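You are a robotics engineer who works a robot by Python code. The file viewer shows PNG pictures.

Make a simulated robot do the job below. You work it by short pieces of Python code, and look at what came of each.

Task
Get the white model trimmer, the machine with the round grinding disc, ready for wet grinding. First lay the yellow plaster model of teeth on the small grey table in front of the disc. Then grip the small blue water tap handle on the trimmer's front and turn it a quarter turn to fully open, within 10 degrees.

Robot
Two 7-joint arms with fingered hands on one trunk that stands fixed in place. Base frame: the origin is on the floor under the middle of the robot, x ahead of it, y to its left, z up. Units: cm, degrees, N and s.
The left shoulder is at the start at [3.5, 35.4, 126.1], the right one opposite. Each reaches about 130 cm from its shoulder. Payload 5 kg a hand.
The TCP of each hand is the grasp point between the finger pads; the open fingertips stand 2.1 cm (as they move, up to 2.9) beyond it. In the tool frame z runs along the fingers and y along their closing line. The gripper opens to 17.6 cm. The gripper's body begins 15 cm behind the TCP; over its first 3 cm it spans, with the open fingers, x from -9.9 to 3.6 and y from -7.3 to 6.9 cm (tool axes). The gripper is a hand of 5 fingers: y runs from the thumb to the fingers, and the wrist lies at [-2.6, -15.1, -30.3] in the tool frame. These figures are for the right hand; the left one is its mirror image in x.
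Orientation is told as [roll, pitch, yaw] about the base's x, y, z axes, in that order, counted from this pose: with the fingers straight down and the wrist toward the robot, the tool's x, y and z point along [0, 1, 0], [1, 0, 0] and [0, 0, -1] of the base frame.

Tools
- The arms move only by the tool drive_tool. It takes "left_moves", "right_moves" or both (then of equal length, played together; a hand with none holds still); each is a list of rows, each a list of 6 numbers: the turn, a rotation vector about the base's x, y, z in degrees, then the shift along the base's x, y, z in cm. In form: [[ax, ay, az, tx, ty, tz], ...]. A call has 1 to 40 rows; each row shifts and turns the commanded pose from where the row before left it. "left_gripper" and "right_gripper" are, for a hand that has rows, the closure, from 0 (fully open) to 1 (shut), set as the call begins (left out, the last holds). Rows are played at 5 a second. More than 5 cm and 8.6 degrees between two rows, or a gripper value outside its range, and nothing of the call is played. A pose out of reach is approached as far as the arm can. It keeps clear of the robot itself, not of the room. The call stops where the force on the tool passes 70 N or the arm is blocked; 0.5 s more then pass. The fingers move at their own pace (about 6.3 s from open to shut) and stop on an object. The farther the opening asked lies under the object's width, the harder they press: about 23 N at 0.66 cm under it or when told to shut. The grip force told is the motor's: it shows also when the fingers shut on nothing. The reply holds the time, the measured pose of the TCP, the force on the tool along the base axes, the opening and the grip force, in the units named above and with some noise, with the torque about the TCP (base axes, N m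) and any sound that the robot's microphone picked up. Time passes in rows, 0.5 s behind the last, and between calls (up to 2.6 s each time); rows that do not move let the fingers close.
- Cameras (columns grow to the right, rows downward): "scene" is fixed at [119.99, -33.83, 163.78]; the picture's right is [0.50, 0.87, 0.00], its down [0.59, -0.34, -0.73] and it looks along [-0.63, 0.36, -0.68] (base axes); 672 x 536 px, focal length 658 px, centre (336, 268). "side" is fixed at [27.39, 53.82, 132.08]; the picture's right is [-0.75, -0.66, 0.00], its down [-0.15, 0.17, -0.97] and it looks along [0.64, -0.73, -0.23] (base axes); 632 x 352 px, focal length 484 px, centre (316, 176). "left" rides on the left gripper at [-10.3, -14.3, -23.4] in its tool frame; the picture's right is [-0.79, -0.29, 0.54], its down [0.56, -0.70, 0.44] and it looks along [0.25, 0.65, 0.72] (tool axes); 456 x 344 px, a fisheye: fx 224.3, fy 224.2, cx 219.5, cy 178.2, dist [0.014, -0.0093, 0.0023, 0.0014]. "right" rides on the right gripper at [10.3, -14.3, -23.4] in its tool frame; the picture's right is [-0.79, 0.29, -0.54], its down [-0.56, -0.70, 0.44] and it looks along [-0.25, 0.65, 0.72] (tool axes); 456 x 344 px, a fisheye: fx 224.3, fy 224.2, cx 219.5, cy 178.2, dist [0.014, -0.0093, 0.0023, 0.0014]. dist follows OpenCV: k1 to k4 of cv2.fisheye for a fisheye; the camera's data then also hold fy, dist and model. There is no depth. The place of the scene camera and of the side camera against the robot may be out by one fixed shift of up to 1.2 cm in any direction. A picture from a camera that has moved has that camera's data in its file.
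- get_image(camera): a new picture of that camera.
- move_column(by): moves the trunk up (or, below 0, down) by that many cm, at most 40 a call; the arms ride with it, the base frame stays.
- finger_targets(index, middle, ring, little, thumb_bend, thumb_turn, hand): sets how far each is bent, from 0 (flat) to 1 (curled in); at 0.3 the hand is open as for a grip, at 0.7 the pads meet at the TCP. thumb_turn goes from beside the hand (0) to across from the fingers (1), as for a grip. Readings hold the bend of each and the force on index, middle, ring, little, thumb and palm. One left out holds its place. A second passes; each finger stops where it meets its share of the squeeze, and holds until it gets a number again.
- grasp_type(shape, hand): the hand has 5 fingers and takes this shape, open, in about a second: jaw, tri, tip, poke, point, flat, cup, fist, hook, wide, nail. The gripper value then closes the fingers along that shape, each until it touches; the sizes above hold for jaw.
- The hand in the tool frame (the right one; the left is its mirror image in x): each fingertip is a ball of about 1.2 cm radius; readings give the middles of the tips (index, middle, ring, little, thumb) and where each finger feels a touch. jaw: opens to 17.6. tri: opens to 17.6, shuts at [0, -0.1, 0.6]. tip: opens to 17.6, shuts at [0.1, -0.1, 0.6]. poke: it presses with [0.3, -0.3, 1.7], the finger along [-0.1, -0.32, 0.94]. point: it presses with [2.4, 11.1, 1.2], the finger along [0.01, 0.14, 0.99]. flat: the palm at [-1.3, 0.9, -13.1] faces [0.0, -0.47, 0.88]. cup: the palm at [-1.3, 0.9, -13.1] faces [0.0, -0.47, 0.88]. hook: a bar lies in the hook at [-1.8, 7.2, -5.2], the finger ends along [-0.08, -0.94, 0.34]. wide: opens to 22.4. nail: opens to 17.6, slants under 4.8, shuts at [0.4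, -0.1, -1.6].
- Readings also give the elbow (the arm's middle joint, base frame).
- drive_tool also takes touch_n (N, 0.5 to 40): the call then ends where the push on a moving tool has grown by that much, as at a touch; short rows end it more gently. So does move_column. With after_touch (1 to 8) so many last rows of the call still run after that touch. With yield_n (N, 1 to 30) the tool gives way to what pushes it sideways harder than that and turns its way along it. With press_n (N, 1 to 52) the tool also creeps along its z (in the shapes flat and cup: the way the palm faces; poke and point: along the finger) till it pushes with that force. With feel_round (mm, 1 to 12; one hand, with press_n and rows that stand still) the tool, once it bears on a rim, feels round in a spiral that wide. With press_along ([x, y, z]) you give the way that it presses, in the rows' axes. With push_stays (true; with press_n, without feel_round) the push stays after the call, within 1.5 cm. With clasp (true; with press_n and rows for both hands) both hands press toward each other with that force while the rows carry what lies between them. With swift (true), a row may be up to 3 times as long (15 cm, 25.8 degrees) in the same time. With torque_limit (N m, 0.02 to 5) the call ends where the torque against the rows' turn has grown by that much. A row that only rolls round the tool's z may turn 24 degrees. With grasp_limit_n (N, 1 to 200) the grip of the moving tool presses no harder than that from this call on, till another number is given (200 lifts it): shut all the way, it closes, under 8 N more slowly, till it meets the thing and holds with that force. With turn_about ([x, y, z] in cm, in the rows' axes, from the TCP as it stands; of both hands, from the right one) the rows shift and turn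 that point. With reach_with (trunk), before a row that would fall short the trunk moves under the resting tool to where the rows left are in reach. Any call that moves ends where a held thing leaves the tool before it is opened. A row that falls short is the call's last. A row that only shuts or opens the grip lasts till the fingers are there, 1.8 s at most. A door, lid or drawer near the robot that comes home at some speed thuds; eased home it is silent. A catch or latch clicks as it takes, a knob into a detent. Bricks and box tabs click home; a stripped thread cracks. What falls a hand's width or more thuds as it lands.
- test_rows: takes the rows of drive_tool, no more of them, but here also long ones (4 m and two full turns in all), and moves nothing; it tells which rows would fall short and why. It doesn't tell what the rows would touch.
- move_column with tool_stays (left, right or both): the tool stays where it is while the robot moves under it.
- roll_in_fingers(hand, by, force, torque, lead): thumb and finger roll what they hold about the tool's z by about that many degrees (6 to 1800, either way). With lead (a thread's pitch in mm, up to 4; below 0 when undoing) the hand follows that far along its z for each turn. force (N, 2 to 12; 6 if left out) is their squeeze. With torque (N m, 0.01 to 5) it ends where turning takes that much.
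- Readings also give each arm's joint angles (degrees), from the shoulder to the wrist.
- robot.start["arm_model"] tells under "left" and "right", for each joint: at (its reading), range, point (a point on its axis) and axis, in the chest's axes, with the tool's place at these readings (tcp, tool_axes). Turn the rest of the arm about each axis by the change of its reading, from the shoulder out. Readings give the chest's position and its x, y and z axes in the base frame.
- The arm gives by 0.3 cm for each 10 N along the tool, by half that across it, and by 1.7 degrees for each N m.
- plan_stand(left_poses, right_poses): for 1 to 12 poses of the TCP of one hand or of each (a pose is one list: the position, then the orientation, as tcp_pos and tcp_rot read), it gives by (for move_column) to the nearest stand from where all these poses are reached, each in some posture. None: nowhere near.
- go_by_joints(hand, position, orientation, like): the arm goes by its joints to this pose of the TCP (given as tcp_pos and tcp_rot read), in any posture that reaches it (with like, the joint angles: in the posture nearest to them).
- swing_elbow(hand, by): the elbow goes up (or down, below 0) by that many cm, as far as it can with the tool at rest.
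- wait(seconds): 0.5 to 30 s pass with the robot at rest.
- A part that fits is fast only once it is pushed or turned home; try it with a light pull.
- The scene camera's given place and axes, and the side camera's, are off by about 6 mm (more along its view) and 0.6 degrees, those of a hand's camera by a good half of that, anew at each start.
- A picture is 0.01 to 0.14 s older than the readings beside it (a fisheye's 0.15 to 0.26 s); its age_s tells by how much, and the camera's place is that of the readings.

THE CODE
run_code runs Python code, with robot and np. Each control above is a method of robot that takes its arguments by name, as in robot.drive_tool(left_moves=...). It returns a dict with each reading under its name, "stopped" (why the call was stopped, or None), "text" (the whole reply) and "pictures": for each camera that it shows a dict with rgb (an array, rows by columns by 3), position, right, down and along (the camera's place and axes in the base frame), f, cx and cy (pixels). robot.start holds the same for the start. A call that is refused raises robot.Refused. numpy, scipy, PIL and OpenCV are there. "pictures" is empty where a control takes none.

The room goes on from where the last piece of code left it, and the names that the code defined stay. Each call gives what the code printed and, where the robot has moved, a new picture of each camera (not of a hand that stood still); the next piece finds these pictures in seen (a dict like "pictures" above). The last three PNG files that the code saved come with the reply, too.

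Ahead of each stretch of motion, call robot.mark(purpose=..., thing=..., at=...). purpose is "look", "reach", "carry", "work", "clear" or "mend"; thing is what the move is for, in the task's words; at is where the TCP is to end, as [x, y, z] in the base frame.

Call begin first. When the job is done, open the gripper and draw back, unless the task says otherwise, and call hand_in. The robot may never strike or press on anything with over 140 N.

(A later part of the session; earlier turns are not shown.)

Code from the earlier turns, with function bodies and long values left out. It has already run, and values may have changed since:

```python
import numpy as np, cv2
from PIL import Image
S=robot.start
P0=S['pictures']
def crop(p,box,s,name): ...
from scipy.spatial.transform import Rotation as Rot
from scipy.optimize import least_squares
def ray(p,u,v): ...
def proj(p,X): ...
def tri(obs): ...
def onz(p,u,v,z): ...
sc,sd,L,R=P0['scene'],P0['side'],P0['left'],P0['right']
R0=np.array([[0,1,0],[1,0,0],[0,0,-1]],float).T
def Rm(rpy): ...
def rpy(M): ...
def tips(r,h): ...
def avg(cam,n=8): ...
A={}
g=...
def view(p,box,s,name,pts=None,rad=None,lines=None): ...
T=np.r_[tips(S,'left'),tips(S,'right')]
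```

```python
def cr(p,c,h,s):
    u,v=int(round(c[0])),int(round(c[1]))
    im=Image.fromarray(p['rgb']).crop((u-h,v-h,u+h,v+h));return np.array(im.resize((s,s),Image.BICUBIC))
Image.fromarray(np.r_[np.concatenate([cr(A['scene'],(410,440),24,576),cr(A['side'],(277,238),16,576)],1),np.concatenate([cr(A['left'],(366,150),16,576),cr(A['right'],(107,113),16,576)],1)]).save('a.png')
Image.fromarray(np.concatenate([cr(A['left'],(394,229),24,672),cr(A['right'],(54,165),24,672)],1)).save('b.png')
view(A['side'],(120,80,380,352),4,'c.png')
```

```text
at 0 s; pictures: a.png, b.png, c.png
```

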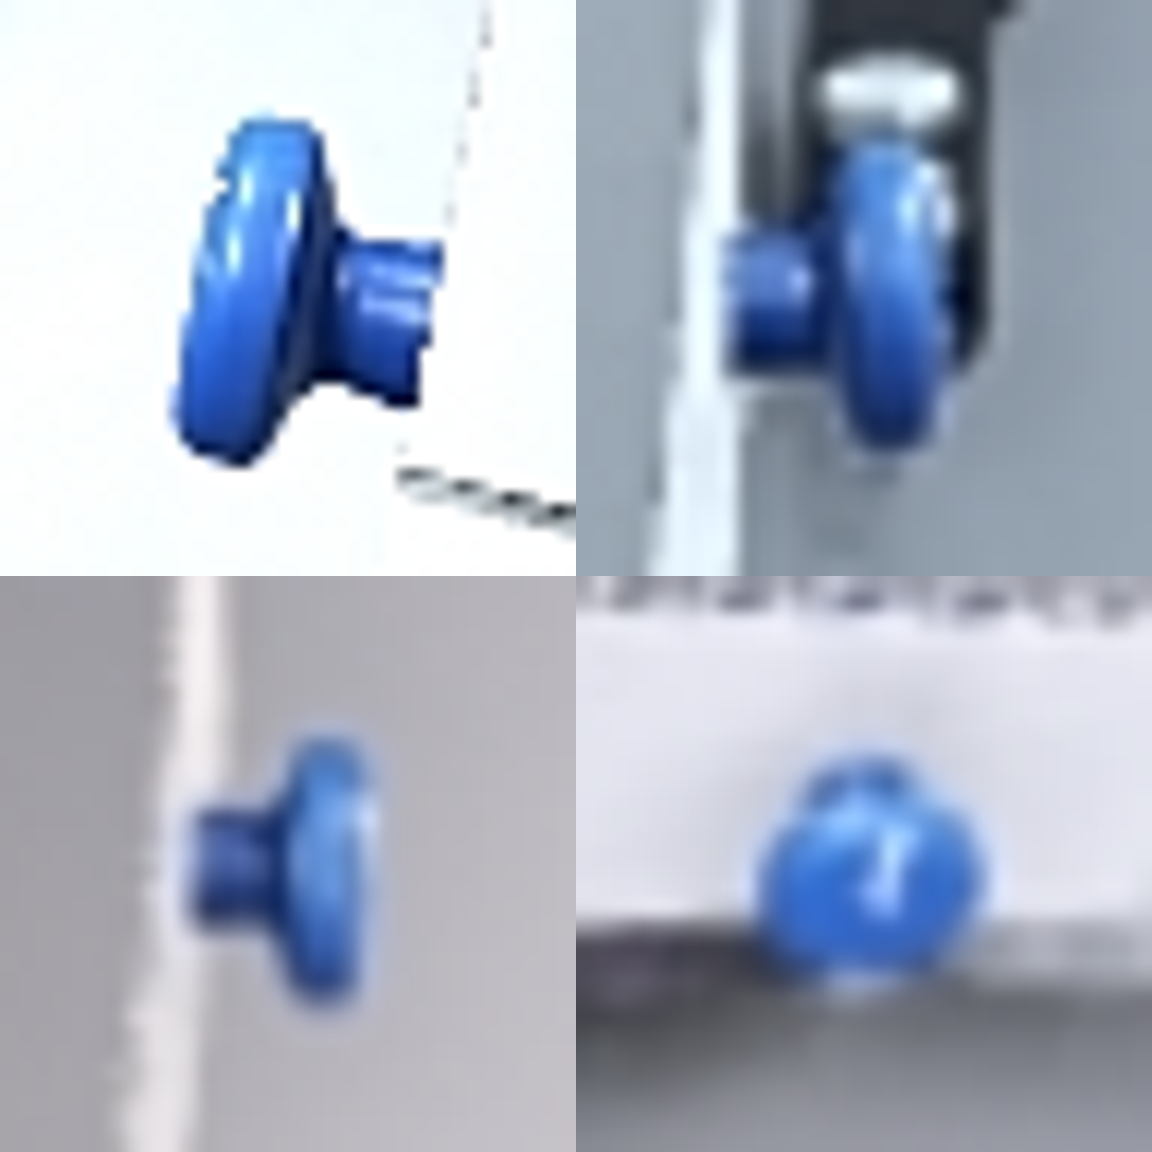

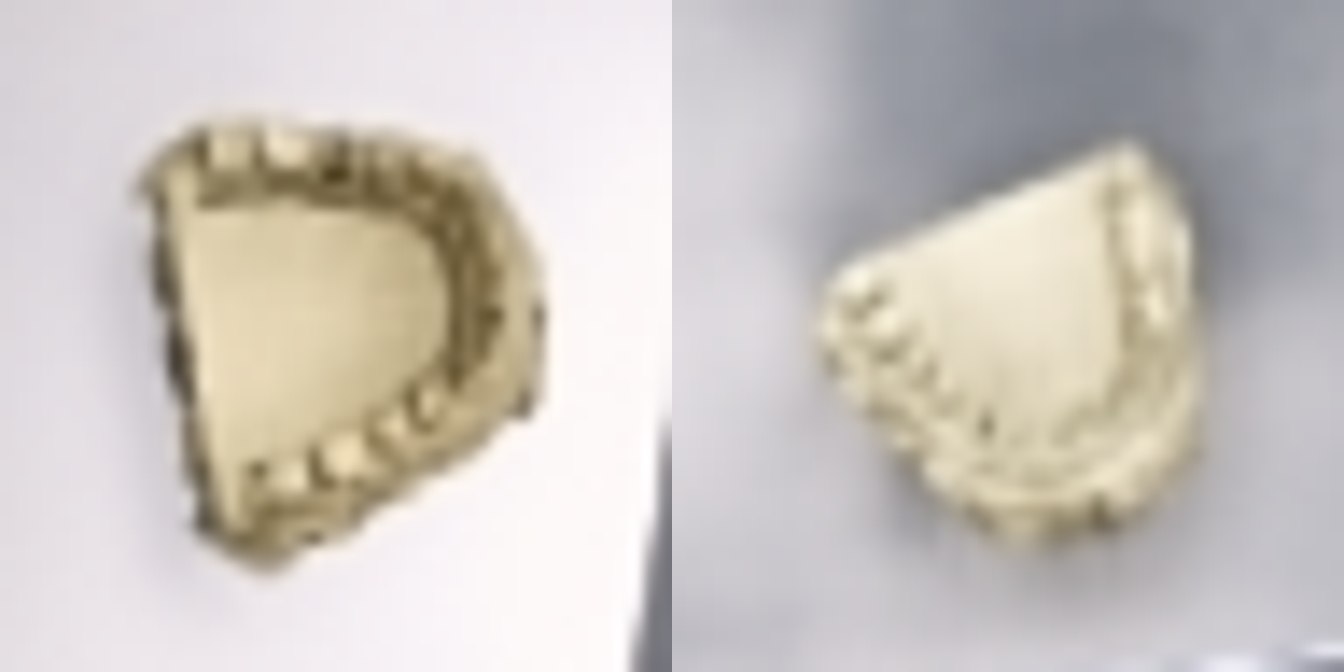

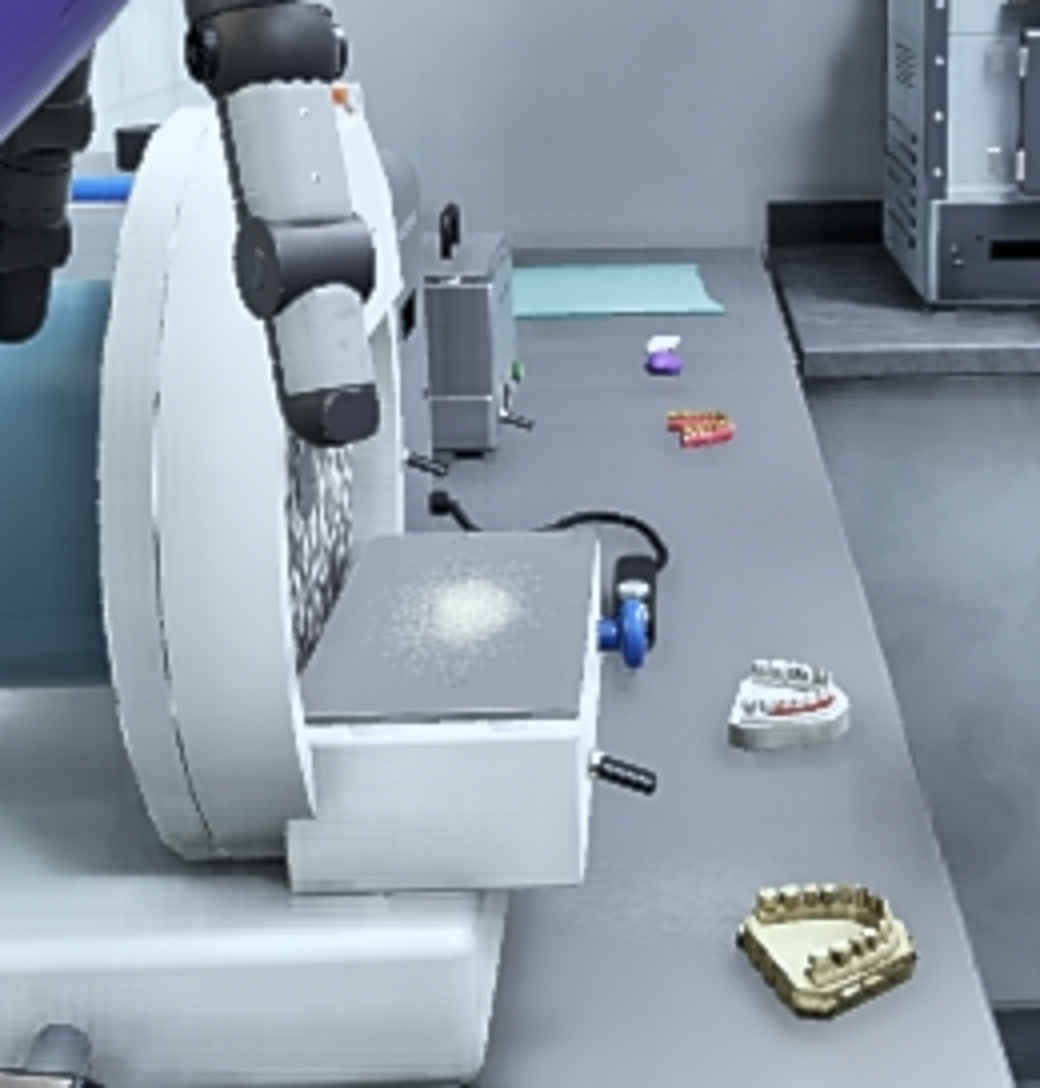

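```python
def c_(o,s,x,y): return (o[0]+(x+.5)/s-.5,o[1]+(y+.5)/s-.5)
sM=lambda x,y:c_((325,345),12,x,y); dM=lambda x,y:c_((295,290),14,x,y); lM=lambda x,y:c_((370,205),14,x,y); rM=lambda x,y:c_((30,141),14,x-672,y)
s4=lambda x,y:c_((320,290),4,x,y); d5=lambda x,y:c_((180,190),5,x,y); r5=lambda x,y:c_((10,10),5,x,y); l6=lambda x,y:c_((270,100),6,x,y)
s2=lambda x,y:c_((0,0),2,x,y); f3=lambda x,y:c_((0,0),3,x,y); d3=lambda x,y:c_((40,0),3,x,y); d4=lambda x,y:c_((120,80),4,x,y)
F={
'mR7':dict(scene=sM(608,540),side=dM(238,185),left=lM(228,148)),
'mR6':dict(scene=sM(522,535),side=dM(318,174),left=lM(290,148)),
'mL7':dict(scene=sM(548,152),side=dM(418,392),left=lM(287,478)),
'mL6':dict(scene=sM(465,168),side=dM(492,366),left=lM(343,456)),
'knob':dict(scene=c_((386,416),12,252,292),side=c_((261,222),18,314,295),left=c_((350,134),18,325,296),right=c_((91,97),18,294,309)),
'sw':dict(scene=s4(394,241),side=d5(518,428),right=r5(208,550),left=l6(572,688)),
'FL':dict(scene=s4(522,68),side=d5(421,342),right=r5(130,446),left=l6(463,752)),
'FR':dict(scene=s4(398,660),side=d5(445,118),right=r5(575,446),left=l6(540,146)),
'purple':dict(side=d4(663,362),left=f3(1086,12)),
'dent':dict(side=d4(702,426),left=f3(1120,72)),
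'btn':dict(side=d4(633,588),left=f3(1106,272),right=f3(551,388)),
'sock':dict(side=d4(439,502),left=f3(991,180),right=f3(632,305)),
'white':dict(side=d4(788,700),left=f3(1196,396),right=f3(441,470)),
'estop':dict(scene=s2(429,846),right=f3(117,963)),
'seam':dict(scene=s2(703,566),left=f3(1195,963)),
}
K=[('scene',T[4],s2(1055,284)),('scene',T[0],s2(1305,474)),('scene',T[5],s2(188,733)),('scene',T[6],s2(115,762)),('scene',T[7],s2(40,781)),
('side',T[4],d3(485,536)),('side',T[0],d3(247,469)),('side',T[1],d3(183,481)),('side',T[9],d3(1402,411)),('side',T[5],d3(1102,386)),
('right',T[5],f3(686,510)),('right',T[6],f3(727,543)),('right',T[9],f3(564,896)),
('left',T[0],f3(636,521)),('left',T[1],f3(594,553)),('left',T[4],f3(760,909))]
cams=['scene','side','left','right']
def adj(p,x):
    q=dict(p);B=np.array([p['right'],p['down'],p['along']]).T
    u,s_,vt=np.linalg.svd(B);B=u@vt
    q['position']=np.array(p['position'])+B@x[:3]
    B2=B@Rot.from_rotvec(np.radians(x[3:6])).as_matrix()
    q['right'],q['down'],q['along']=B2.T;return q
names=list(F)
X0=np.array([tri([(A[c],*uv) for c,uv in F[n].items()])[0] for n in names])
def res(x):
    C={c:adj(A[c],x[6*i:6*i+6]) for i,c in enumerate(cams)};X=x[24:].reshape(-1,3);r=[]
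    for i,c in enumerate(cams):
        sp,sr=(0.8,0.5) if i<2 else (0.25,0.3)
        r+=list(x[6*i:6*i+3]/sp)+list(x[6*i+3:6*i+6]/sr)
    for n,Xn in zip(names,X):
        for c,uv in F[n].items(): r+=list((proj(C[c],Xn)[0]-uv)/(0.5 if n not in('white','dent','purple') else 1.2))
    for c,Xk,uv in K: r+=list((proj(C[c],Xk)[0]-uv)/1.8)
    return np.array(r)
sol=least_squares(res,np.r_[np.zeros(24),X0.ravel()],loss='soft_l1')
CX={c:sol.x[6*i:6*i+6] for i,c in enumerate(cams)};print(CX,np.sqrt(np.mean(sol.fun**2)))
C={c:adj(A[c],CX[c]) for c in cams}
PT=dict(zip(names,sol.x[24:].reshape(-1,3)))
for n in names: print(n,PT[n],[np.round(proj(C[c],PT[n])[0]-uv,1) for c,uv in F[n].items()])
for c,Xk,uv in K: print(c,proj(C[c],Xk)[0]-uv)
```

```text
{'scene': array([ 1.33,  0.06,  0.29,  0.23,  0.25, -0.13]), 'side': array([-0.19, -0.09, -0.2 ,  0.1 , -0.02,  0.06]), 'left': array([ 0.03, -0.29,  0.23,  0.37,  0.02, -0.05]), 'right': array([-0.01,  0.02, -0.09, -0.01, -0.05, -0.42])} 0.5108320125377184
mR7 [77.46 -1.34 92.57] [array([ 0.1, -0.1]), array([0. , 0.2]), array([ 0.2, -0.3])]
mR6 [76.91 -2.15 92.58] [array([-0.1, -0.2]), array([-0.1,  0.3]), array([-0.2, -0.5])]
mL7 [72.58  0.98 92.66] [array([0.3, 0. ]), array([0.2, 0. ]), array([ 0.1, -0.1])]
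mL6 [72.31  0.02 92.68] [array([ 0.3, -0. ]), array([0.1, 0.1]), array([ 0.2, -0.1])]
knob [ 89.51  -5.31 100.07] [array([ 0.1, -0.1]), array([-0.1,  0.2]), array([ 0.2, -0.1]), array([0.3, 0. ])]
sw [78.9   3.87 99.05] [array([0.1, 0. ]), array([-0.2, -0.2]), array([-0.1,  1.4]), array([0., 0.])]
FL [ 78.08   8.65 103.72] [array([-1.3,  0.3]), array([-0.2, -0.2]), array([-0.5, -0.3]), array([-0.3,  0.1])]
FR [ 93.46  -6.81 103.84] [array([0.2, 0.2]), array([ 0.2, -0.3]), array([ 0. , -0.2]), array([0.6, 0.6])]
purple [156.9  -74.49  91.64] [array([0., 0.]), array([-0.,  0.])]
dent [137.5  -59.73  91.43] [array([-0.,  0.]), array([ 0., -0.])]
btn [108.09 -23.16  93.39] [array([-0., -0.]), array([0. , 0.1]), array([ 0.1, -0. ])]
sock [128.87 -25.    94.32] [array([ 0.1, -0.1]), array([-0.2,  0.2]), array([0.1, 0.1])]
white [ 92.2  -19.3   91.71] [array([-0.1, -0.1]), array([0. , 0.3]), array([0.2, 0. ])]
estop [ 29.03 -12.34  30.55] [array([ 0., -0.]), array([0.1, 0. ])]
seam [56.17  7.77 89.94] [array([-0.2, -0.1]), array([-0.3, -0.1])]
scene [0.23 0.22]
scene [-0.62  0.73]
scene [-0.37 -0.2 ]
scene [-0.13 -0.55]
scene [-0.73 -0.03]
side [ 0.45 -0.04]
side [0.01 0.64]
side [0.1  0.09]
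side [-1.06  0.09]
side [-0.89  0.22]
right [-0.6  -0.16]
right [-0.01  0.09]
right [ 0.21 -1.41]
left [-0.05  0.09]
left [-0.49  0.05]
left [-1.45 -0.1 ]
at 0 s; pictures: none, as the robot has not moved
```

```python
def ortho(p,O,e1,e2,half,s):
    n=int(2*half*s);g=(np.arange(n)+.5)/s-half
    a,b=np.meshgrid(g,-g)
    X=np.array(O)+a.reshape(-1,1)*np.array(e1)+b.reshape(-1,1)*np.array(e2)
    uv=proj(p,X).astype(np.float32).reshape(n,n,2)
    im=cv2.remap(p['rgb'],uv[...,0],uv[...,1],cv2.INTER_CUBIC)
    ov=im.copy();st=1 if half<9 else 2
    for k in range(-int(half),int(half)+1):
        if k%st: continue
        q=int((k+half)*s);col=(255,0,0) if k==0 else (0,120,255)
        cv2.line(ov,(q,0),(q,n),col,1);cv2.line(ov,(0,q),(n,q),col,1)
    return cv2.addWeighted(im,.65,ov,.35,0)
ex,ey,ez=np.eye(3)
O=[74,-2,91.2]
ims=[ortho(C[c],O,ex,ey,6,48) for c in cams]
Image.fromarray(np.r_[np.concatenate(ims[:2],1),np.concatenate(ims[2:],1)]).save('a.png')
U=PT['FR']-PT['FL'];U[2]=0;U/=np.linalg.norm(U);N=np.cross(ez,U);TF=(PT['FR']+PT['FL'])/2
print(U,N,TF,np.degrees(np.arctan2(N[1],N[0])))
def loc(X): X=np.array(X)-[TF[0],TF[1],0];return np.stack([X@U,X@N,X@ez],-1)
def glob(a): a=np.array(a,float);return np.array([TF[0],TF[1],0])+a@np.array([U,N,ez])
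ims=[ortho(C[c],TF+4*N,U,N,14,22) for c in cams]
Image.fromarray(np.r_[np.concatenate(ims[:2],1),np.concatenate(ims[2:],1)]).save('b.png')
for n in ['knob','sw','FL','FR','white','seam']: print(n,loc(PT[n]))
print('cover L',loc(tri([(C['right'],*r5(118,107)),(C['left'],*f3(820,612))])[0]))
print('cover R',loc(tri([(C['right'],*r5(657,152)),(C['left'],*f3(922,250))])[0]))
print('model',loc([74,-2,91]))
```

```text
[ 0.71 -0.71  0.  ] [ 0.71  0.71 -0.  ] [ 85.77   0.92 103.78] 44.86135874799951
knob [  7.06  -1.74 100.07]
sw [-6.94 -2.79 99.05]
FL [-10.9   -0.   103.72]
FR [ 10.9   -0.   103.84]
white [18.87 -9.71 91.71]
seam [-25.73 -16.15  89.94]
cover L [-12.96   9.54 115.19]
cover R [ 12.56   9.56 115.04]
model [ -6.23 -10.4   91.  ]
at 0 s; pictures: a.png, b.png
```

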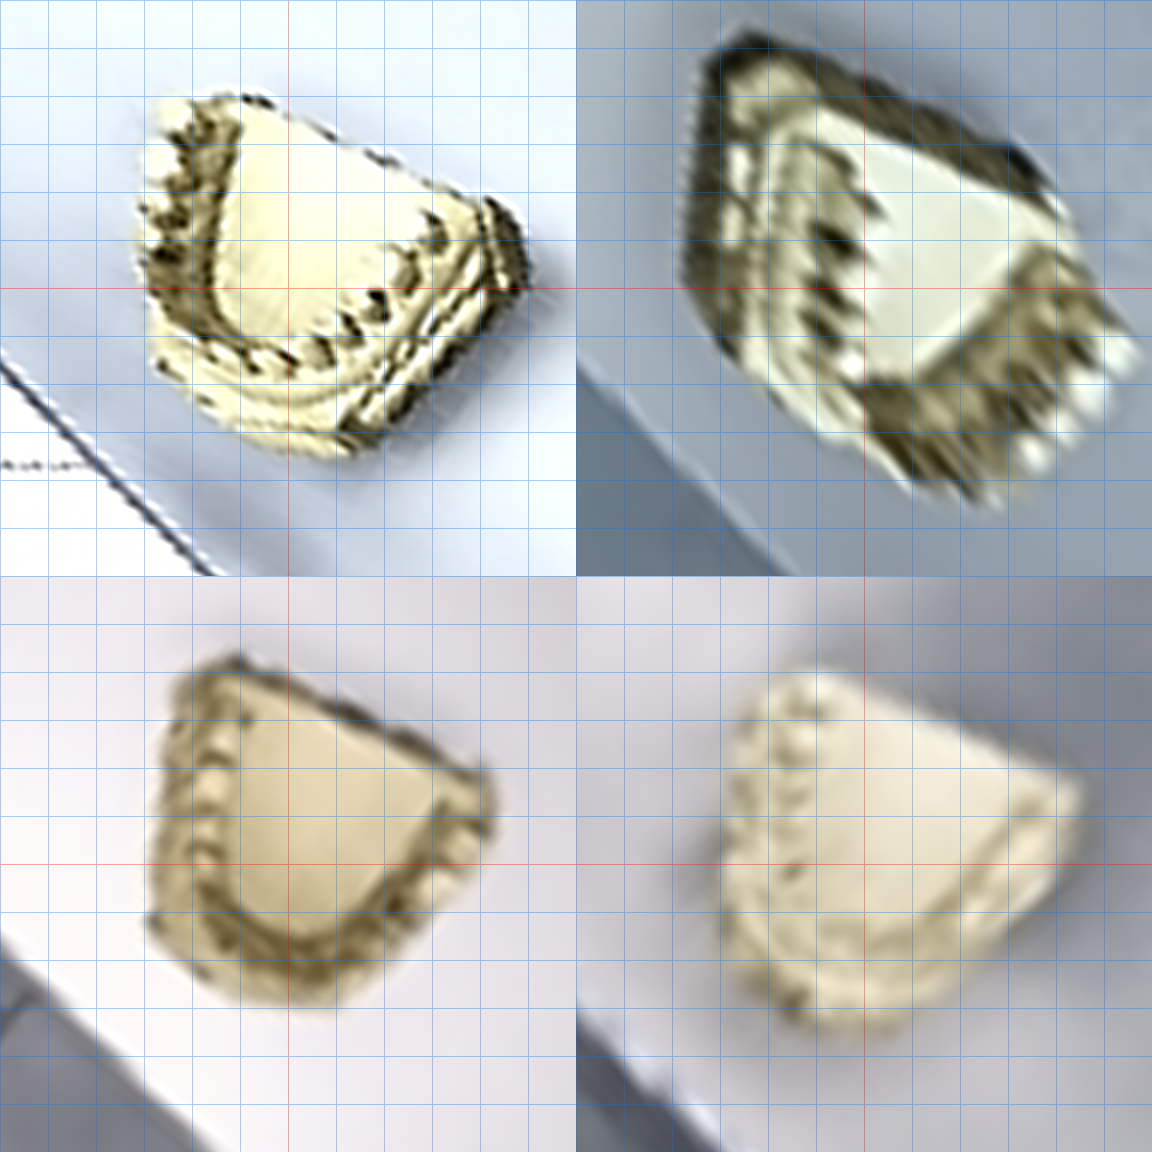

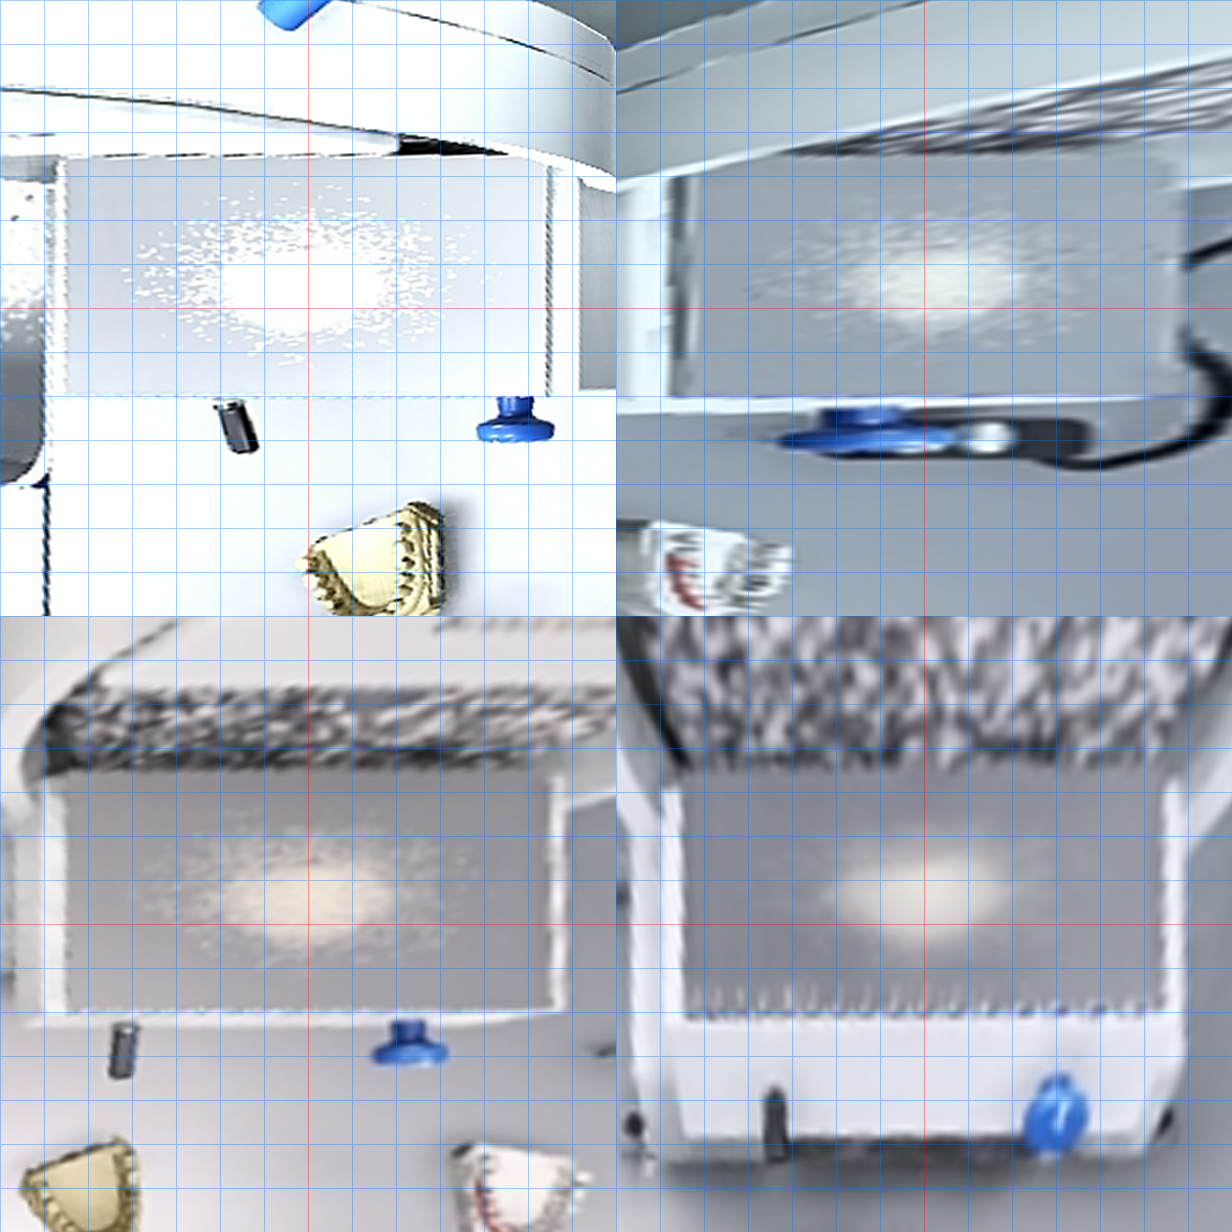

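```python
def circ(u,n,z,r):
    t=np.linspace(0,2*np.pi,60);return glob(np.c_[u+r*np.cos(t),n+0*t,z+r*np.sin(t)])
def onplane(p,u,v,n):
    o,d=ray(p,u,v);return o+d*((glob([0,n,0])-o)@N)/(d@N)
print('hub',loc(onplane(C['right'],*r5(378,187),11.3)))
lines=[circ(0,9.6,111.3,15.3),circ(0,16.5,111.3,15.3),circ(7.06,-1.74,100.07,1.7),glob([[-11,0,103.8],[11,0,103.8],[11,11,103.8],[-11,11,103.8],[-11,0,103.8]]),glob([[-30,-16.15,90],[-10,-16.15,90],[0,-16.15,90],[10,-16.15,90],[30,-16.15,90]])]
view(C['side'],(60,80,380,352),4,'a.png',lines=lines)
view(C['scene'],(320,180,672,536),3,'b.png',lines=lines)
view(C['left'],(170,40,440,300),4,'c.png',lines=lines)
```

```text
hub [ -0.07  11.3  110.17]
at 0 s; pictures: a.png, b.png, c.png
```

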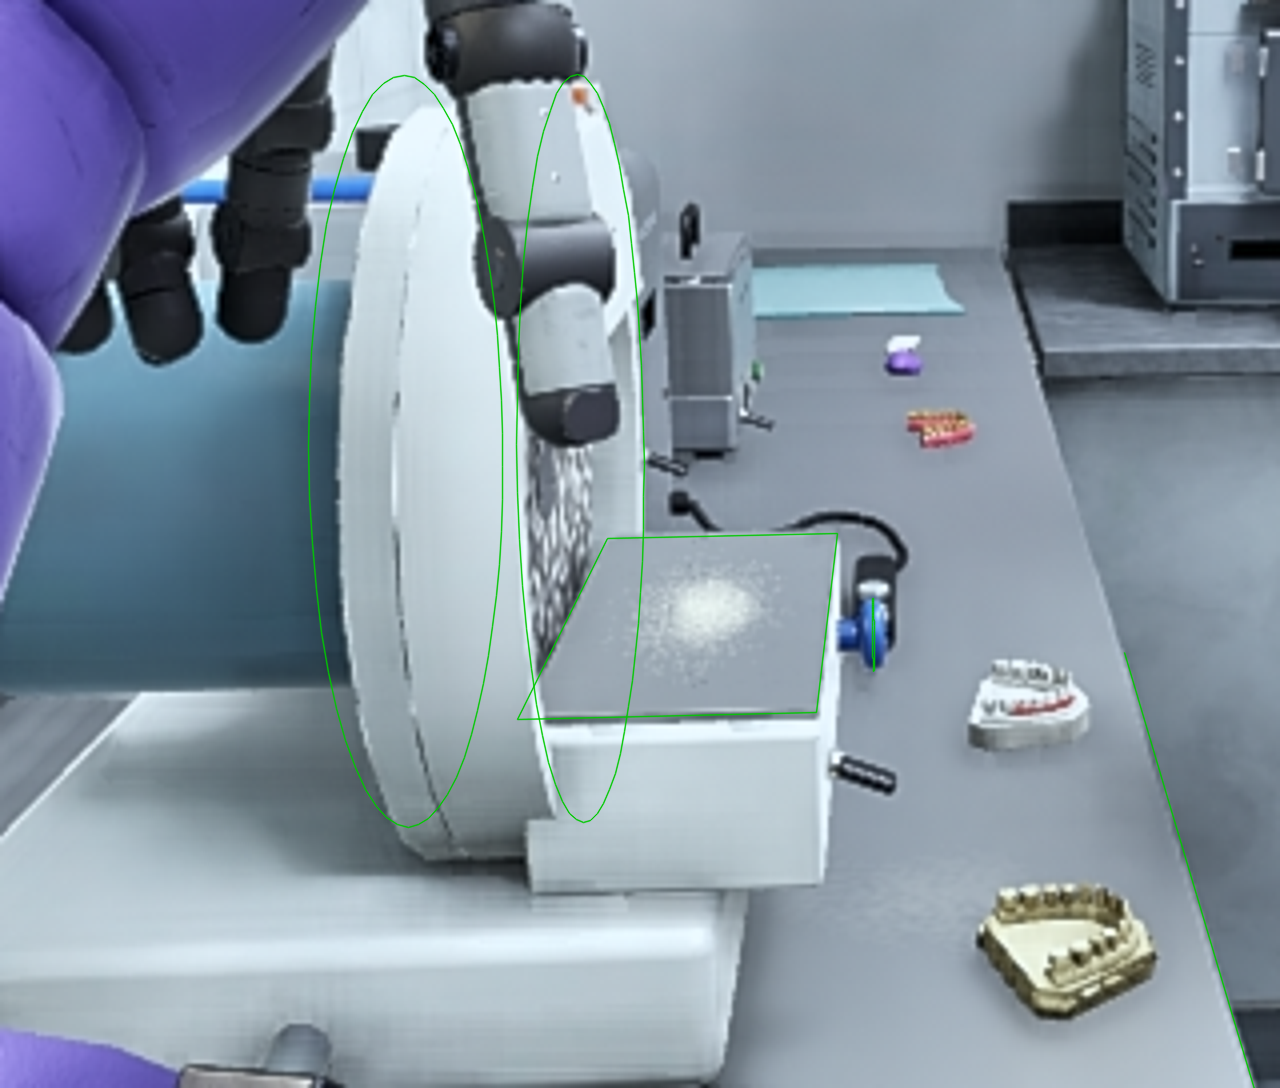

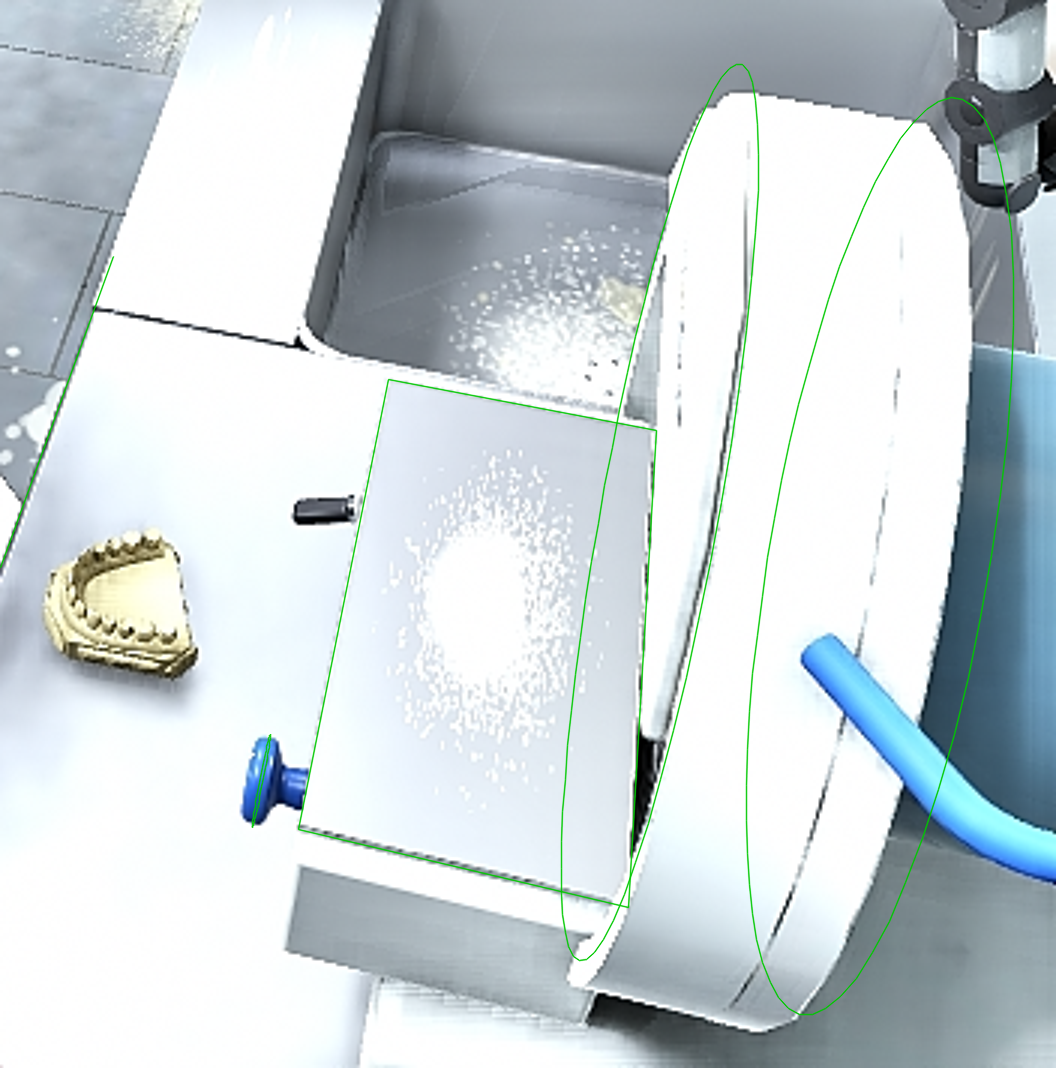

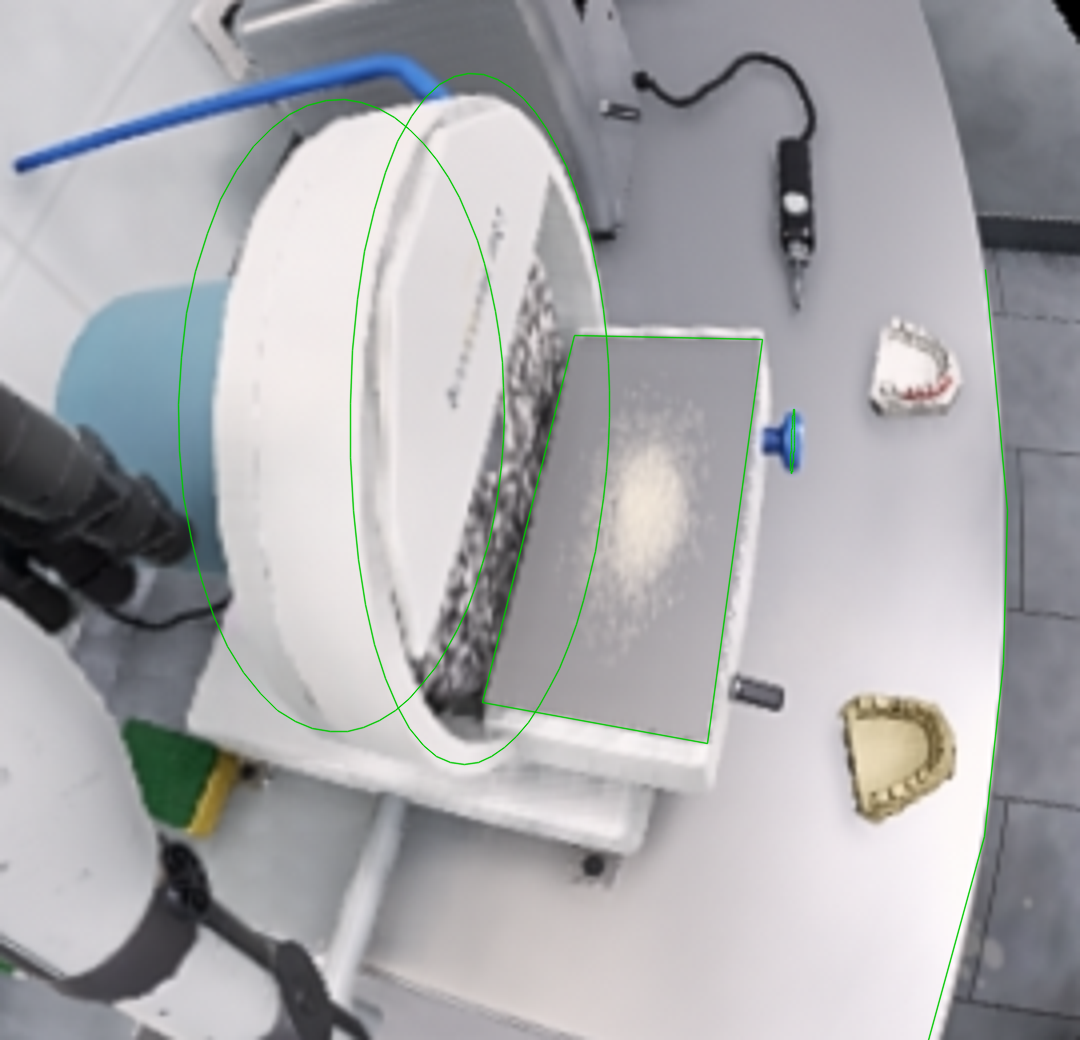

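```python
def rv(ax,deg): return Rot.from_rotvec(np.radians(deg)*np.array(ax)/np.linalg.norm(ax)).as_matrix()
def Rlean(yaw,lean):
    M=Rm([0,0,yaw]);return rv(M[:,1],lean)@M
yawT=np.degrees(np.arctan2(U[1],U[0]))
Rg=Rlean(-25.4,40);Rp=Rlean(yawT,40);Rk=Rlean(yawT,90)
print(Rg.T,Rk.T,rpy(Rg),rpy(Rk))
def rows_from(poses,start):
    p,M=start;out=[]
    for q,Q in poses:
        out.append([float(a) for a in np.r_[np.degrees(Rot.from_matrix(Q@M.T).as_rotvec()),np.array(q)-p]]);p,M=np.array(q),Q
    return out
cur=(np.array(S['left_tcp_pos']),Rm(S['left_tcp_rot']))
G=np.array([74.4,-1.5,91.9]);KN=PT['knob']
base=[(glob([-26,5,120]),cur[1]),(G-7*Rg[:,2],Rg),(G,Rg),(G+[0,0,17],Rg),(glob([0,5.3,105.7]),Rp),(glob([2,-5,110]),Rlean(yawT,60))]
for a0 in [0,-20,-45]:
    Rs=rv(-N,a0)@Rk
    ps=base+[(KN-7*N,Rs),(KN-.6*N,Rs)]+[(KN-.6*N,rv(-N,a)@Rs) for a in (25,50,75,100)]
    t=robot.test_rows(left_moves=rows_from(ps,cur));print(a0,t['text'])
    ps=base+[(KN-7*N,Rs),(KN-.6*N,Rs)]+[(KN-.6*N,rv(-N,-a)@Rs) for a in (25,50,75,100)]
    t=robot.test_rows(left_moves=rows_from(ps,cur));print(a0,'cw',t['text'])
print(t.keys())
```

```text
[[ 0.33  0.69  0.64]
 [ 0.9  -0.43 -0.  ]
 [ 0.28  0.58 -0.77]] [[-0.   -0.    1.  ]
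 [ 0.71 -0.71  0.  ]
 [ 0.71  0.71  0.  ]] [ 40.    0.  -25.4] [ 90.     0.   -45.14]
0 left hand would fall short: row 12 (row 12: joint 2 at its end (1 is at the shoulder); short by 0.1 cm and 19.0 degrees; the last pose is in reach with the trunk moved by -20.0 cm; with reach_with the robot looks for a place from which the rows are in reach)
left fingertips at the last pose, as now bent (base frame): [[88.9, -4.8, 110.2], [86.9, -2.7, 109.7], [84.3, -1.1, 109.3], [80.2, -1.5, 108.5], [90.4, -6.7, 90.2]]
0 cw left hand would fall short: row 12 (row 12: joint 2 at its end (1 is at the shoulder); short by 0.1 cm and 11.0 degrees; no clear posture reaches the last pose from here; it does with the tool turned by [6.0, -6.0, -12.0] degrees about the base axes; with reach_with the robot looks for a place from which the rows are in reach)
left fingertips at the last pose, as now bent (base frame): [[87.3, -3.3, 90.5], [89.5, -5.3, 90.0], [91.0, -7.8, 89.4], [90.7, -12.0, 89.2], [90.4, -6.6, 110.1]]
-20 every row is in reach
left fingertips at the last pose, as now bent (base frame): [[91.3, -7.3, 109.8], [89.3, -5.1, 110.3], [86.8, -3.6, 110.9], [82.6, -3.9, 111.1], [88.0, -4.2, 90.2]]
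-20 cw left hand would fall short: row 11, 12 (row 11: joint 2 at its end (1 is at the shoulder); short by 0.1 cm and 7.0 degrees; no clear posture reaches the last pose from here; it does with the tool turned by [5.0, -6.0, -29.0] degrees about the base axes; with reach_with the robot looks for a place from which the rows are in reach)
left fingertips at the last pose, as now bent (base frame): [[85.1, -1.1, 92.1], [87.0, -2.8, 90.6], [88.3, -5.1, 89.0], [87.8, -9.1, 87.9], [92.8, -9.0, 108.9]]
-45 every row is in reach
left fingertips at the last pose, as now bent (base frame): [[94.0, -10.0, 107.7], [92.3, -8.2, 109.5], [90.2, -7.0, 111.2], [86.3, -7.6, 112.5], [85.1, -1.3, 91.9]]
-45 cw left hand would fall short: row 10, 11, 12 (row 10: joint 2 at its end (1 is at the shoulder); short by 0.0 cm and 7.0 degrees; no clear posture reaches the last pose from here; it does with the tool turned by [-4.0, 4.0, -30.0] degrees about the base axes; with reach_with the robot looks for a place from which the rows are in reach)
left fingertips at the last pose, as now bent (base frame): [[83.1, 1.0, 95.3], [84.4, -0.2, 92.9], [85.0, -1.8, 90.4], [84.0, -5.3, 88.4], [95.0, -11.3, 106.0]]
dict_keys(['stopped', 'text', 'left hand would fall short', 'left fingertips at the last pose, as now bent (base frame)', 'pictures'])
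at 0 s; pictures: scene, side
```

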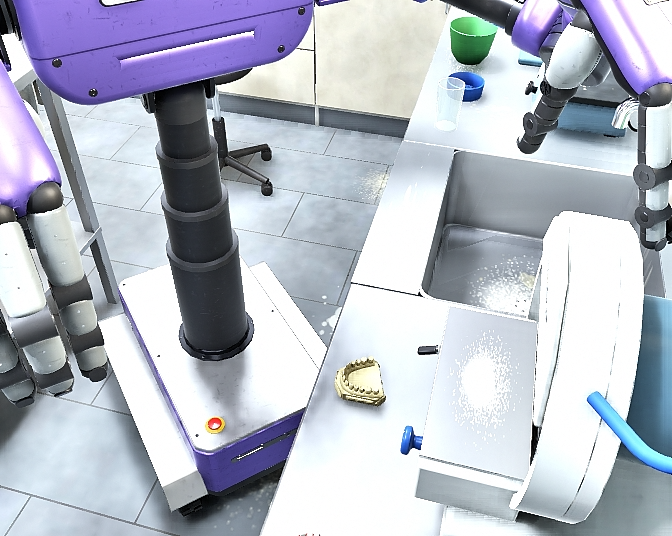

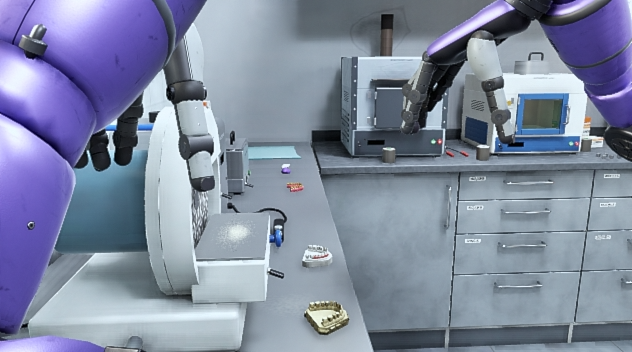

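```python
from scipy.interpolate import PchipInterpolator, CubicSpline
def path(start,wps,vmax=3.5,wmax=6.5,ramp=3,nmin=2):
    ps=np.array([start[0]]+[w[0] for w in wps],float);Ms=[start[1]]+[w[1] for w in wps]
    rs=np.array([np.degrees(Rot.from_matrix(M@start[1].T).as_rotvec()) for M in Ms])
    d=np.maximum(np.linalg.norm(np.diff(ps,axis=0),axis=1)/vmax,np.linalg.norm(np.diff(rs,axis=0),axis=1)/wmax)
    s=np.r_[0,np.cumsum(d)];f=PchipInterpolator(s,np.c_[ps,rs])
    ss=np.linspace(0,s[-1],600);Y=f(ss);dd=np.diff(Y,axis=0)
    l=np.r_[0,np.cumsum(np.maximum(np.linalg.norm(dd[:,:3],axis=1)/vmax,np.linalg.norm(dd[:,3:],axis=1)/wmax))]
    n=nmin
    while True:
        w=np.minimum(1,np.minimum(np.arange(1,n+1),np.arange(n,0,-1))/(ramp+1.))
        if w.sum()>=l[-1]:break
        n+=1
    Z=f(np.interp(np.cumsum(w)/w.sum()*l[-1],l,ss))
    return [(z[:3],Rot.from_rotvec(np.radians(z[3:])).as_matrix()@start[1]) for z in Z]
def show(r,h='left'):
    print('stopped',r['stopped'],'t',r.get('time_s'))
    print('\n'.join(l for l in r['text'].split('\n') if not l.startswith('right_' if h=='left' else 'left_')))
    print('tips base\n',tips(r,h))
def boxd(X,lo,hi):
    X=loc(X);return np.linalg.norm(np.maximum(0,np.maximum(np.array(lo)-X,X-np.array(hi))),axis=-1)
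BOX={'housing':([-15.4,9.4,94],[15.4,15.7,125.4]),'table':([-11.6,0,96],[11.6,11,103.8]),'switch':([-7.5,-2.9,98.5],[-6.4,0,100.6]),'counter':([-100,-16.2,0],[100,50,90])}
robot.mark(purpose='reach',thing='yellow plaster model of teeth',at=[74.4,-1.5,91.9])
r=robot.grasp_type(shape='tip',hand='left');show(r)
```

```text
stopped None t 0.9
time_s: 0.9
left_tcp_pos: [81.51, 23.46, 120.1]
left_tcp_rot: [0.1, 0.0, 0.2]
left_ft_force: [0.5, 0.1, 0.6]
left_torque: [0.07, -0.02, 0.02]
left_finger_gap: 16.83
left_grip_force: 0.1
left_shape: tip
left_bend: [0.3, 0.9, 0.94, 0.93, 0.31, 0.97]
left_finger forces: [0.0, 0.0, 0.1, 0.0, 0.0, 0.0]
left_fingertips: [[0.02, 10.03, 0.51], [1.45, -0.58, -7.56], [4.44, -1.17, -9.45], [6.38, -1.58, -9.9], [-0.04, -10.13, 0.4]]
left_joint angles: [81.1, 26.0, -40.5, 101.4, 47.0, -113.8, 46.0]
left_elbow: [48.86, 55.2, 118.95]
trunk travel left (down, up): [-42.0, 38.1]
chest position: [3.26, 0.02, 126.2]
chest axes: [[0.9972, 0.0, -0.0745], [0.0, 1.0, 0.0001], [0.0745, -0.0001, 0.9972]]
tips base
 [[ 91.54  23.52 119.59]
 [ 80.92  24.89 127.66]
 [ 80.32  27.88 129.56]
 [ 79.91  29.82 130.01]
 [ 71.38  23.39 119.7 ]]
at 1 s; pictures: scene, left, side
```

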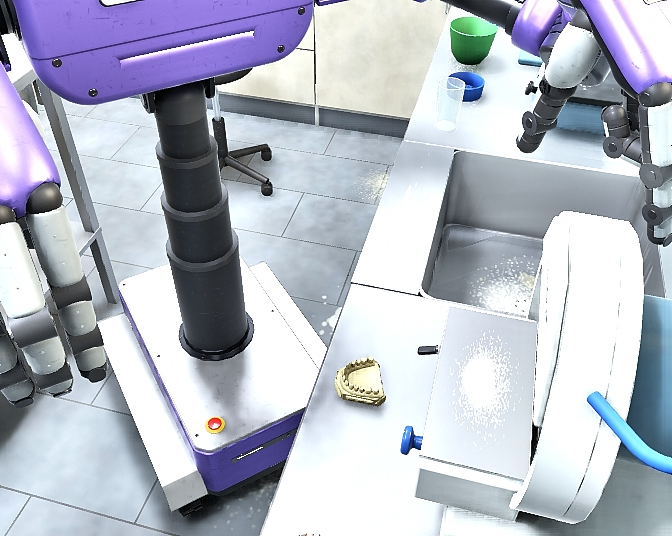

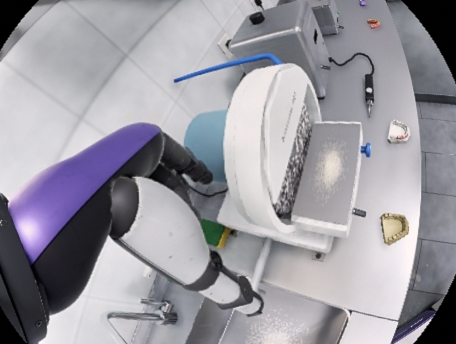

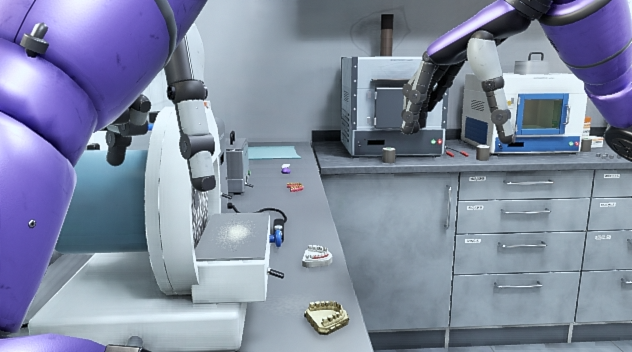

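```python
poly=np.array([(-1.1,3.95),(4.0,1.55),(4.25,0.5),(1.1,-3.0),(-1.1,-2.65),(-2.9,-1.2),(-2.3,3.55)])
m=cv2.moments(poly.astype(np.float32));cen=np.array([m['m10'],m['m01']])/m['m00']+[74,-2];print(cen)
aM=np.array([np.cos(np.radians(64.6)),np.sin(np.radians(64.6)),0])
MC=np.r_[cen,91.0]
B=np.r_[cen,91.4]-0.3*aM   # middle between the tip balls at the grasp
G=B-1.35*Rg[:,2];print(G)
cur=(np.array(r['left_tcp_pos']),Rm(r['left_tcp_rot']))
HP=np.array([[0,10,.5],[0,10.5,-3],[-.5,9.5,-6],[-1,7,-12],[0,-10,.4],[0,-8,-4],[2,6,-5],[5,6,-6],[7.5,5,-7.5],[8.5,6,-12],[8.5,-5,-18],[-3,-5,-15],[0,6,1.4],[0,-6,1.4]])
pre=G+np.array([0,0,4.5])-1.5*aM
wps=[(glob([-24.5,7,119.5]),Rlean(-2,3)),(glob([-24,-3,115]),Rlean(-9,15)),(glob([-14,-11.5,106]),Rlean(-21,33)),(pre,Rg)]
pp=path(cur,wps,vmax=3.2,wmax=5)
for p,M in pp:
    X=p+HP@M.T;print(loc(p),{k:round(float(boxd(X,*b).min()-1.3),1) for k,b in BOX.items()})
rows=rows_from(pp,cur);print(len(rows),robot.test_rows(left_moves=rows)['text'])
```

```text
[74.25 -1.59]
[73.74 -2.64 92.43]
[-19.51  12.34 120.09] {'housing': -0.4, 'table': 15.0, 'switch': 24.3, 'counter': 27.4}
[-20.56  11.27 120.05] {'housing': -0.4, 'table': 14.9, 'switch': 24.1, 'counter': 27.4}
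[-22.12   9.63 119.92] {'housing': -0.8, 'table': 14.9, 'switch': 23.6, 'counter': 27.2}
[-24.14   7.41 119.58] {'housing': -0.3, 'table': 15.2, 'switch': 23.1, 'counter': 26.9}
[-25.46   4.85 118.87] {'housing': 0.8, 'table': 14.6, 'switch': 22.1, 'counter': 26.2}
[-25.67   2.05 117.79] {'housing': 0.9, 'table': 13.7, 'switch': 20.2, 'counter': 25.1}
[-25.23  -0.65 116.52] {'housing': 2.9, 'table': 12.3, 'switch': 17.9, 'counter': 23.8}
[-24.04  -2.96 115.04] {'housing': 5.1, 'table': 10.3, 'switch': 15.3, 'counter': 22.4}
[-22.19  -4.74 113.45] {'housing': 7.1, 'table': 8.2, 'switch': 12.7, 'counter': 20.8}
[-20.28  -6.46 111.87] {'housing': 8.8, 'table': 6.4, 'switch': 10.4, 'counter': 19.3}
[-18.35  -8.12 110.25] {'housing': 10.8, 'table': 5.5, 'switch': 8.2, 'counter': 17.7}
[-16.43  -9.69 108.53] {'housing': 13.0, 'table': 5.3, 'switch': 6.5, 'counter': 16.0}
[-14.56 -11.11 106.64] {'housing': 14.8, 'table': 5.8, 'switch': 5.5, 'counter': 14.2}
[-12.7  -12.18 104.53] {'housing': 16.1, 'table': 6.7, 'switch': 5.5, 'counter': 12.1}
[-10.64 -12.69 102.38] {'housing': 16.8, 'table': 7.4, 'switch': 5.6, 'counter': 9.9}
[ -8.54 -12.78 100.22] {'housing': 17.0, 'table': 7.6, 'switch': 6.3, 'counter': 7.8}
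[ -6.97 -12.67  98.59] {'housing': 17.0, 'table': 7.6, 'switch': 7.1, 'counter': 6.2}
[ -5.95 -12.53  97.49] {'housing': 16.9, 'table': 7.5, 'switch': 7.8, 'counter': 5.1}
[ -5.45 -12.45  96.93] {'housing': 16.9, 'table': 7.5, 'switch': 8.2, 'counter': 4.6}
19 every row is in reach
left fingertips at the last pose, as now bent (base frame): [[82.2, -8.1, 96.6], [70.7, -7.5, 104.2], [70.6, -6.1, 107.2], [70.8, -5.2, 109.4], [64.0, 0.6, 96.7]]
at 3 s; pictures: scene, side
```

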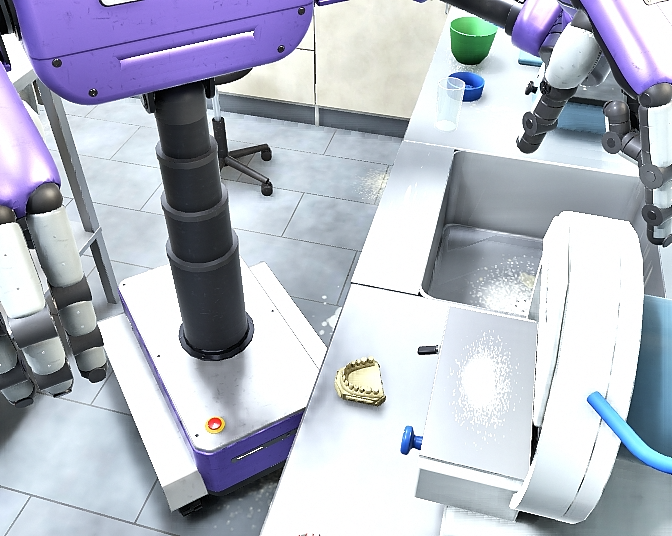

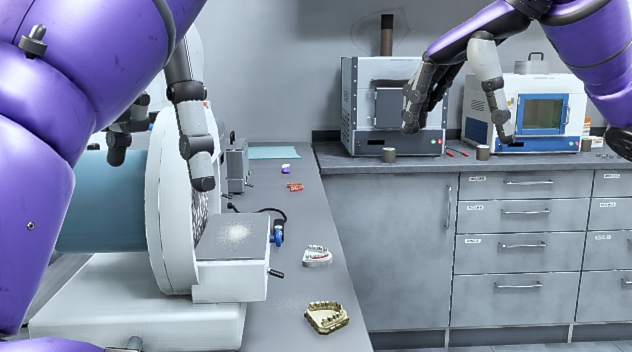

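```python
wps=[(glob([-24.5,11.0,120]),Rlean(0,1)),(glob([-27,3.5,118.5]),Rlean(-4,7)),(glob([-23.5,-4.5,114.5]),Rlean(-11,18)),(glob([-14,-11.5,106]),Rlean(-21,33)),(pre,Rg)]
pp=path(cur,wps,vmax=3.2,wmax=5)
cl=[round(float(boxd(p+HP@M.T,*BOX['housing']).min()-1.3),1) for p,M in pp];print(cl)
def go(pp,**kw):
    global cur,r
    rows=rows_from(pp,cur)
    r=robot.drive_tool(left_moves=rows,**kw)
    cur=pp[-1] if r['stopped'] is None else (np.array(r['left_tcp_pos']),Rm(r['left_tcp_rot']))
    show(r);print('aim',pp[-1][0],rpy(pp[-1][1]));return r
robot.mark(purpose='reach',thing='yellow plaster model of teeth',at=[float(a) for a in G])
go(pp,left_gripper=0.46);
```

```text
[0.1, 0.8, 1.4, 1.6, 2.2, 2.1, 2.4, 4.6, 6.9, 8.9, 10.6, 12.7, 14.5, 15.8, 16.6, 16.9, 17.0, 16.9, 16.9]
stopped None t 8.2
time_s: 8.2
left_tcp_pos: [73.06, -4.01, 97.11]
left_tcp_rot: [40.1, 0.0, -25.5]
left_ft_force: [-0.1, 0.3, 0.8]
left_torque: [-0.02, -0.04, 0.0]
left_finger_gap: 9.39
left_grip_force: 0.2
left_shape: tip
left_bend: [0.48, 0.93, 0.95, 0.96, 0.49, 1.0]
left_finger forces: [0.0, 0.0, 0.0, 0.1, 0.0, 0.0]
left_fingertips: [[-0.03, 5.95, 0.69], [1.44, -0.7, -8.16], [4.3, -1.24, -9.66], [6.43, -1.39, -10.8], [0.03, -6.27, 0.53]]
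left_joint angles: [105.1, -0.7, -104.9, 99.9, 51.2, -97.0, 62.8]
left_elbow: [52.56, 31.2, 135.35]
left joints allow a turn about the tool's z of: [140.0, -60.0]
trunk travel left (down, up): [-42.0, 38.1]
chest position: [3.27, 0.02, 126.23]
chest axes: [[0.9972, -0.0001, -0.0744], [0.0001, 1.0, 0.0001], [0.0744, -0.0001, 0.9972]]
tips base
 [[ 78.61  -6.19  96.56]
 [ 70.64  -7.46 104.28]
 [ 70.68  -6.12 107.27]
 [ 70.93  -5.25 109.51]
 [ 67.56  -0.98  96.72]]
aim [73.1  -4.   96.93] [ 40.    0.  -25.4]
at 8 s; pictures: scene, left, side
```

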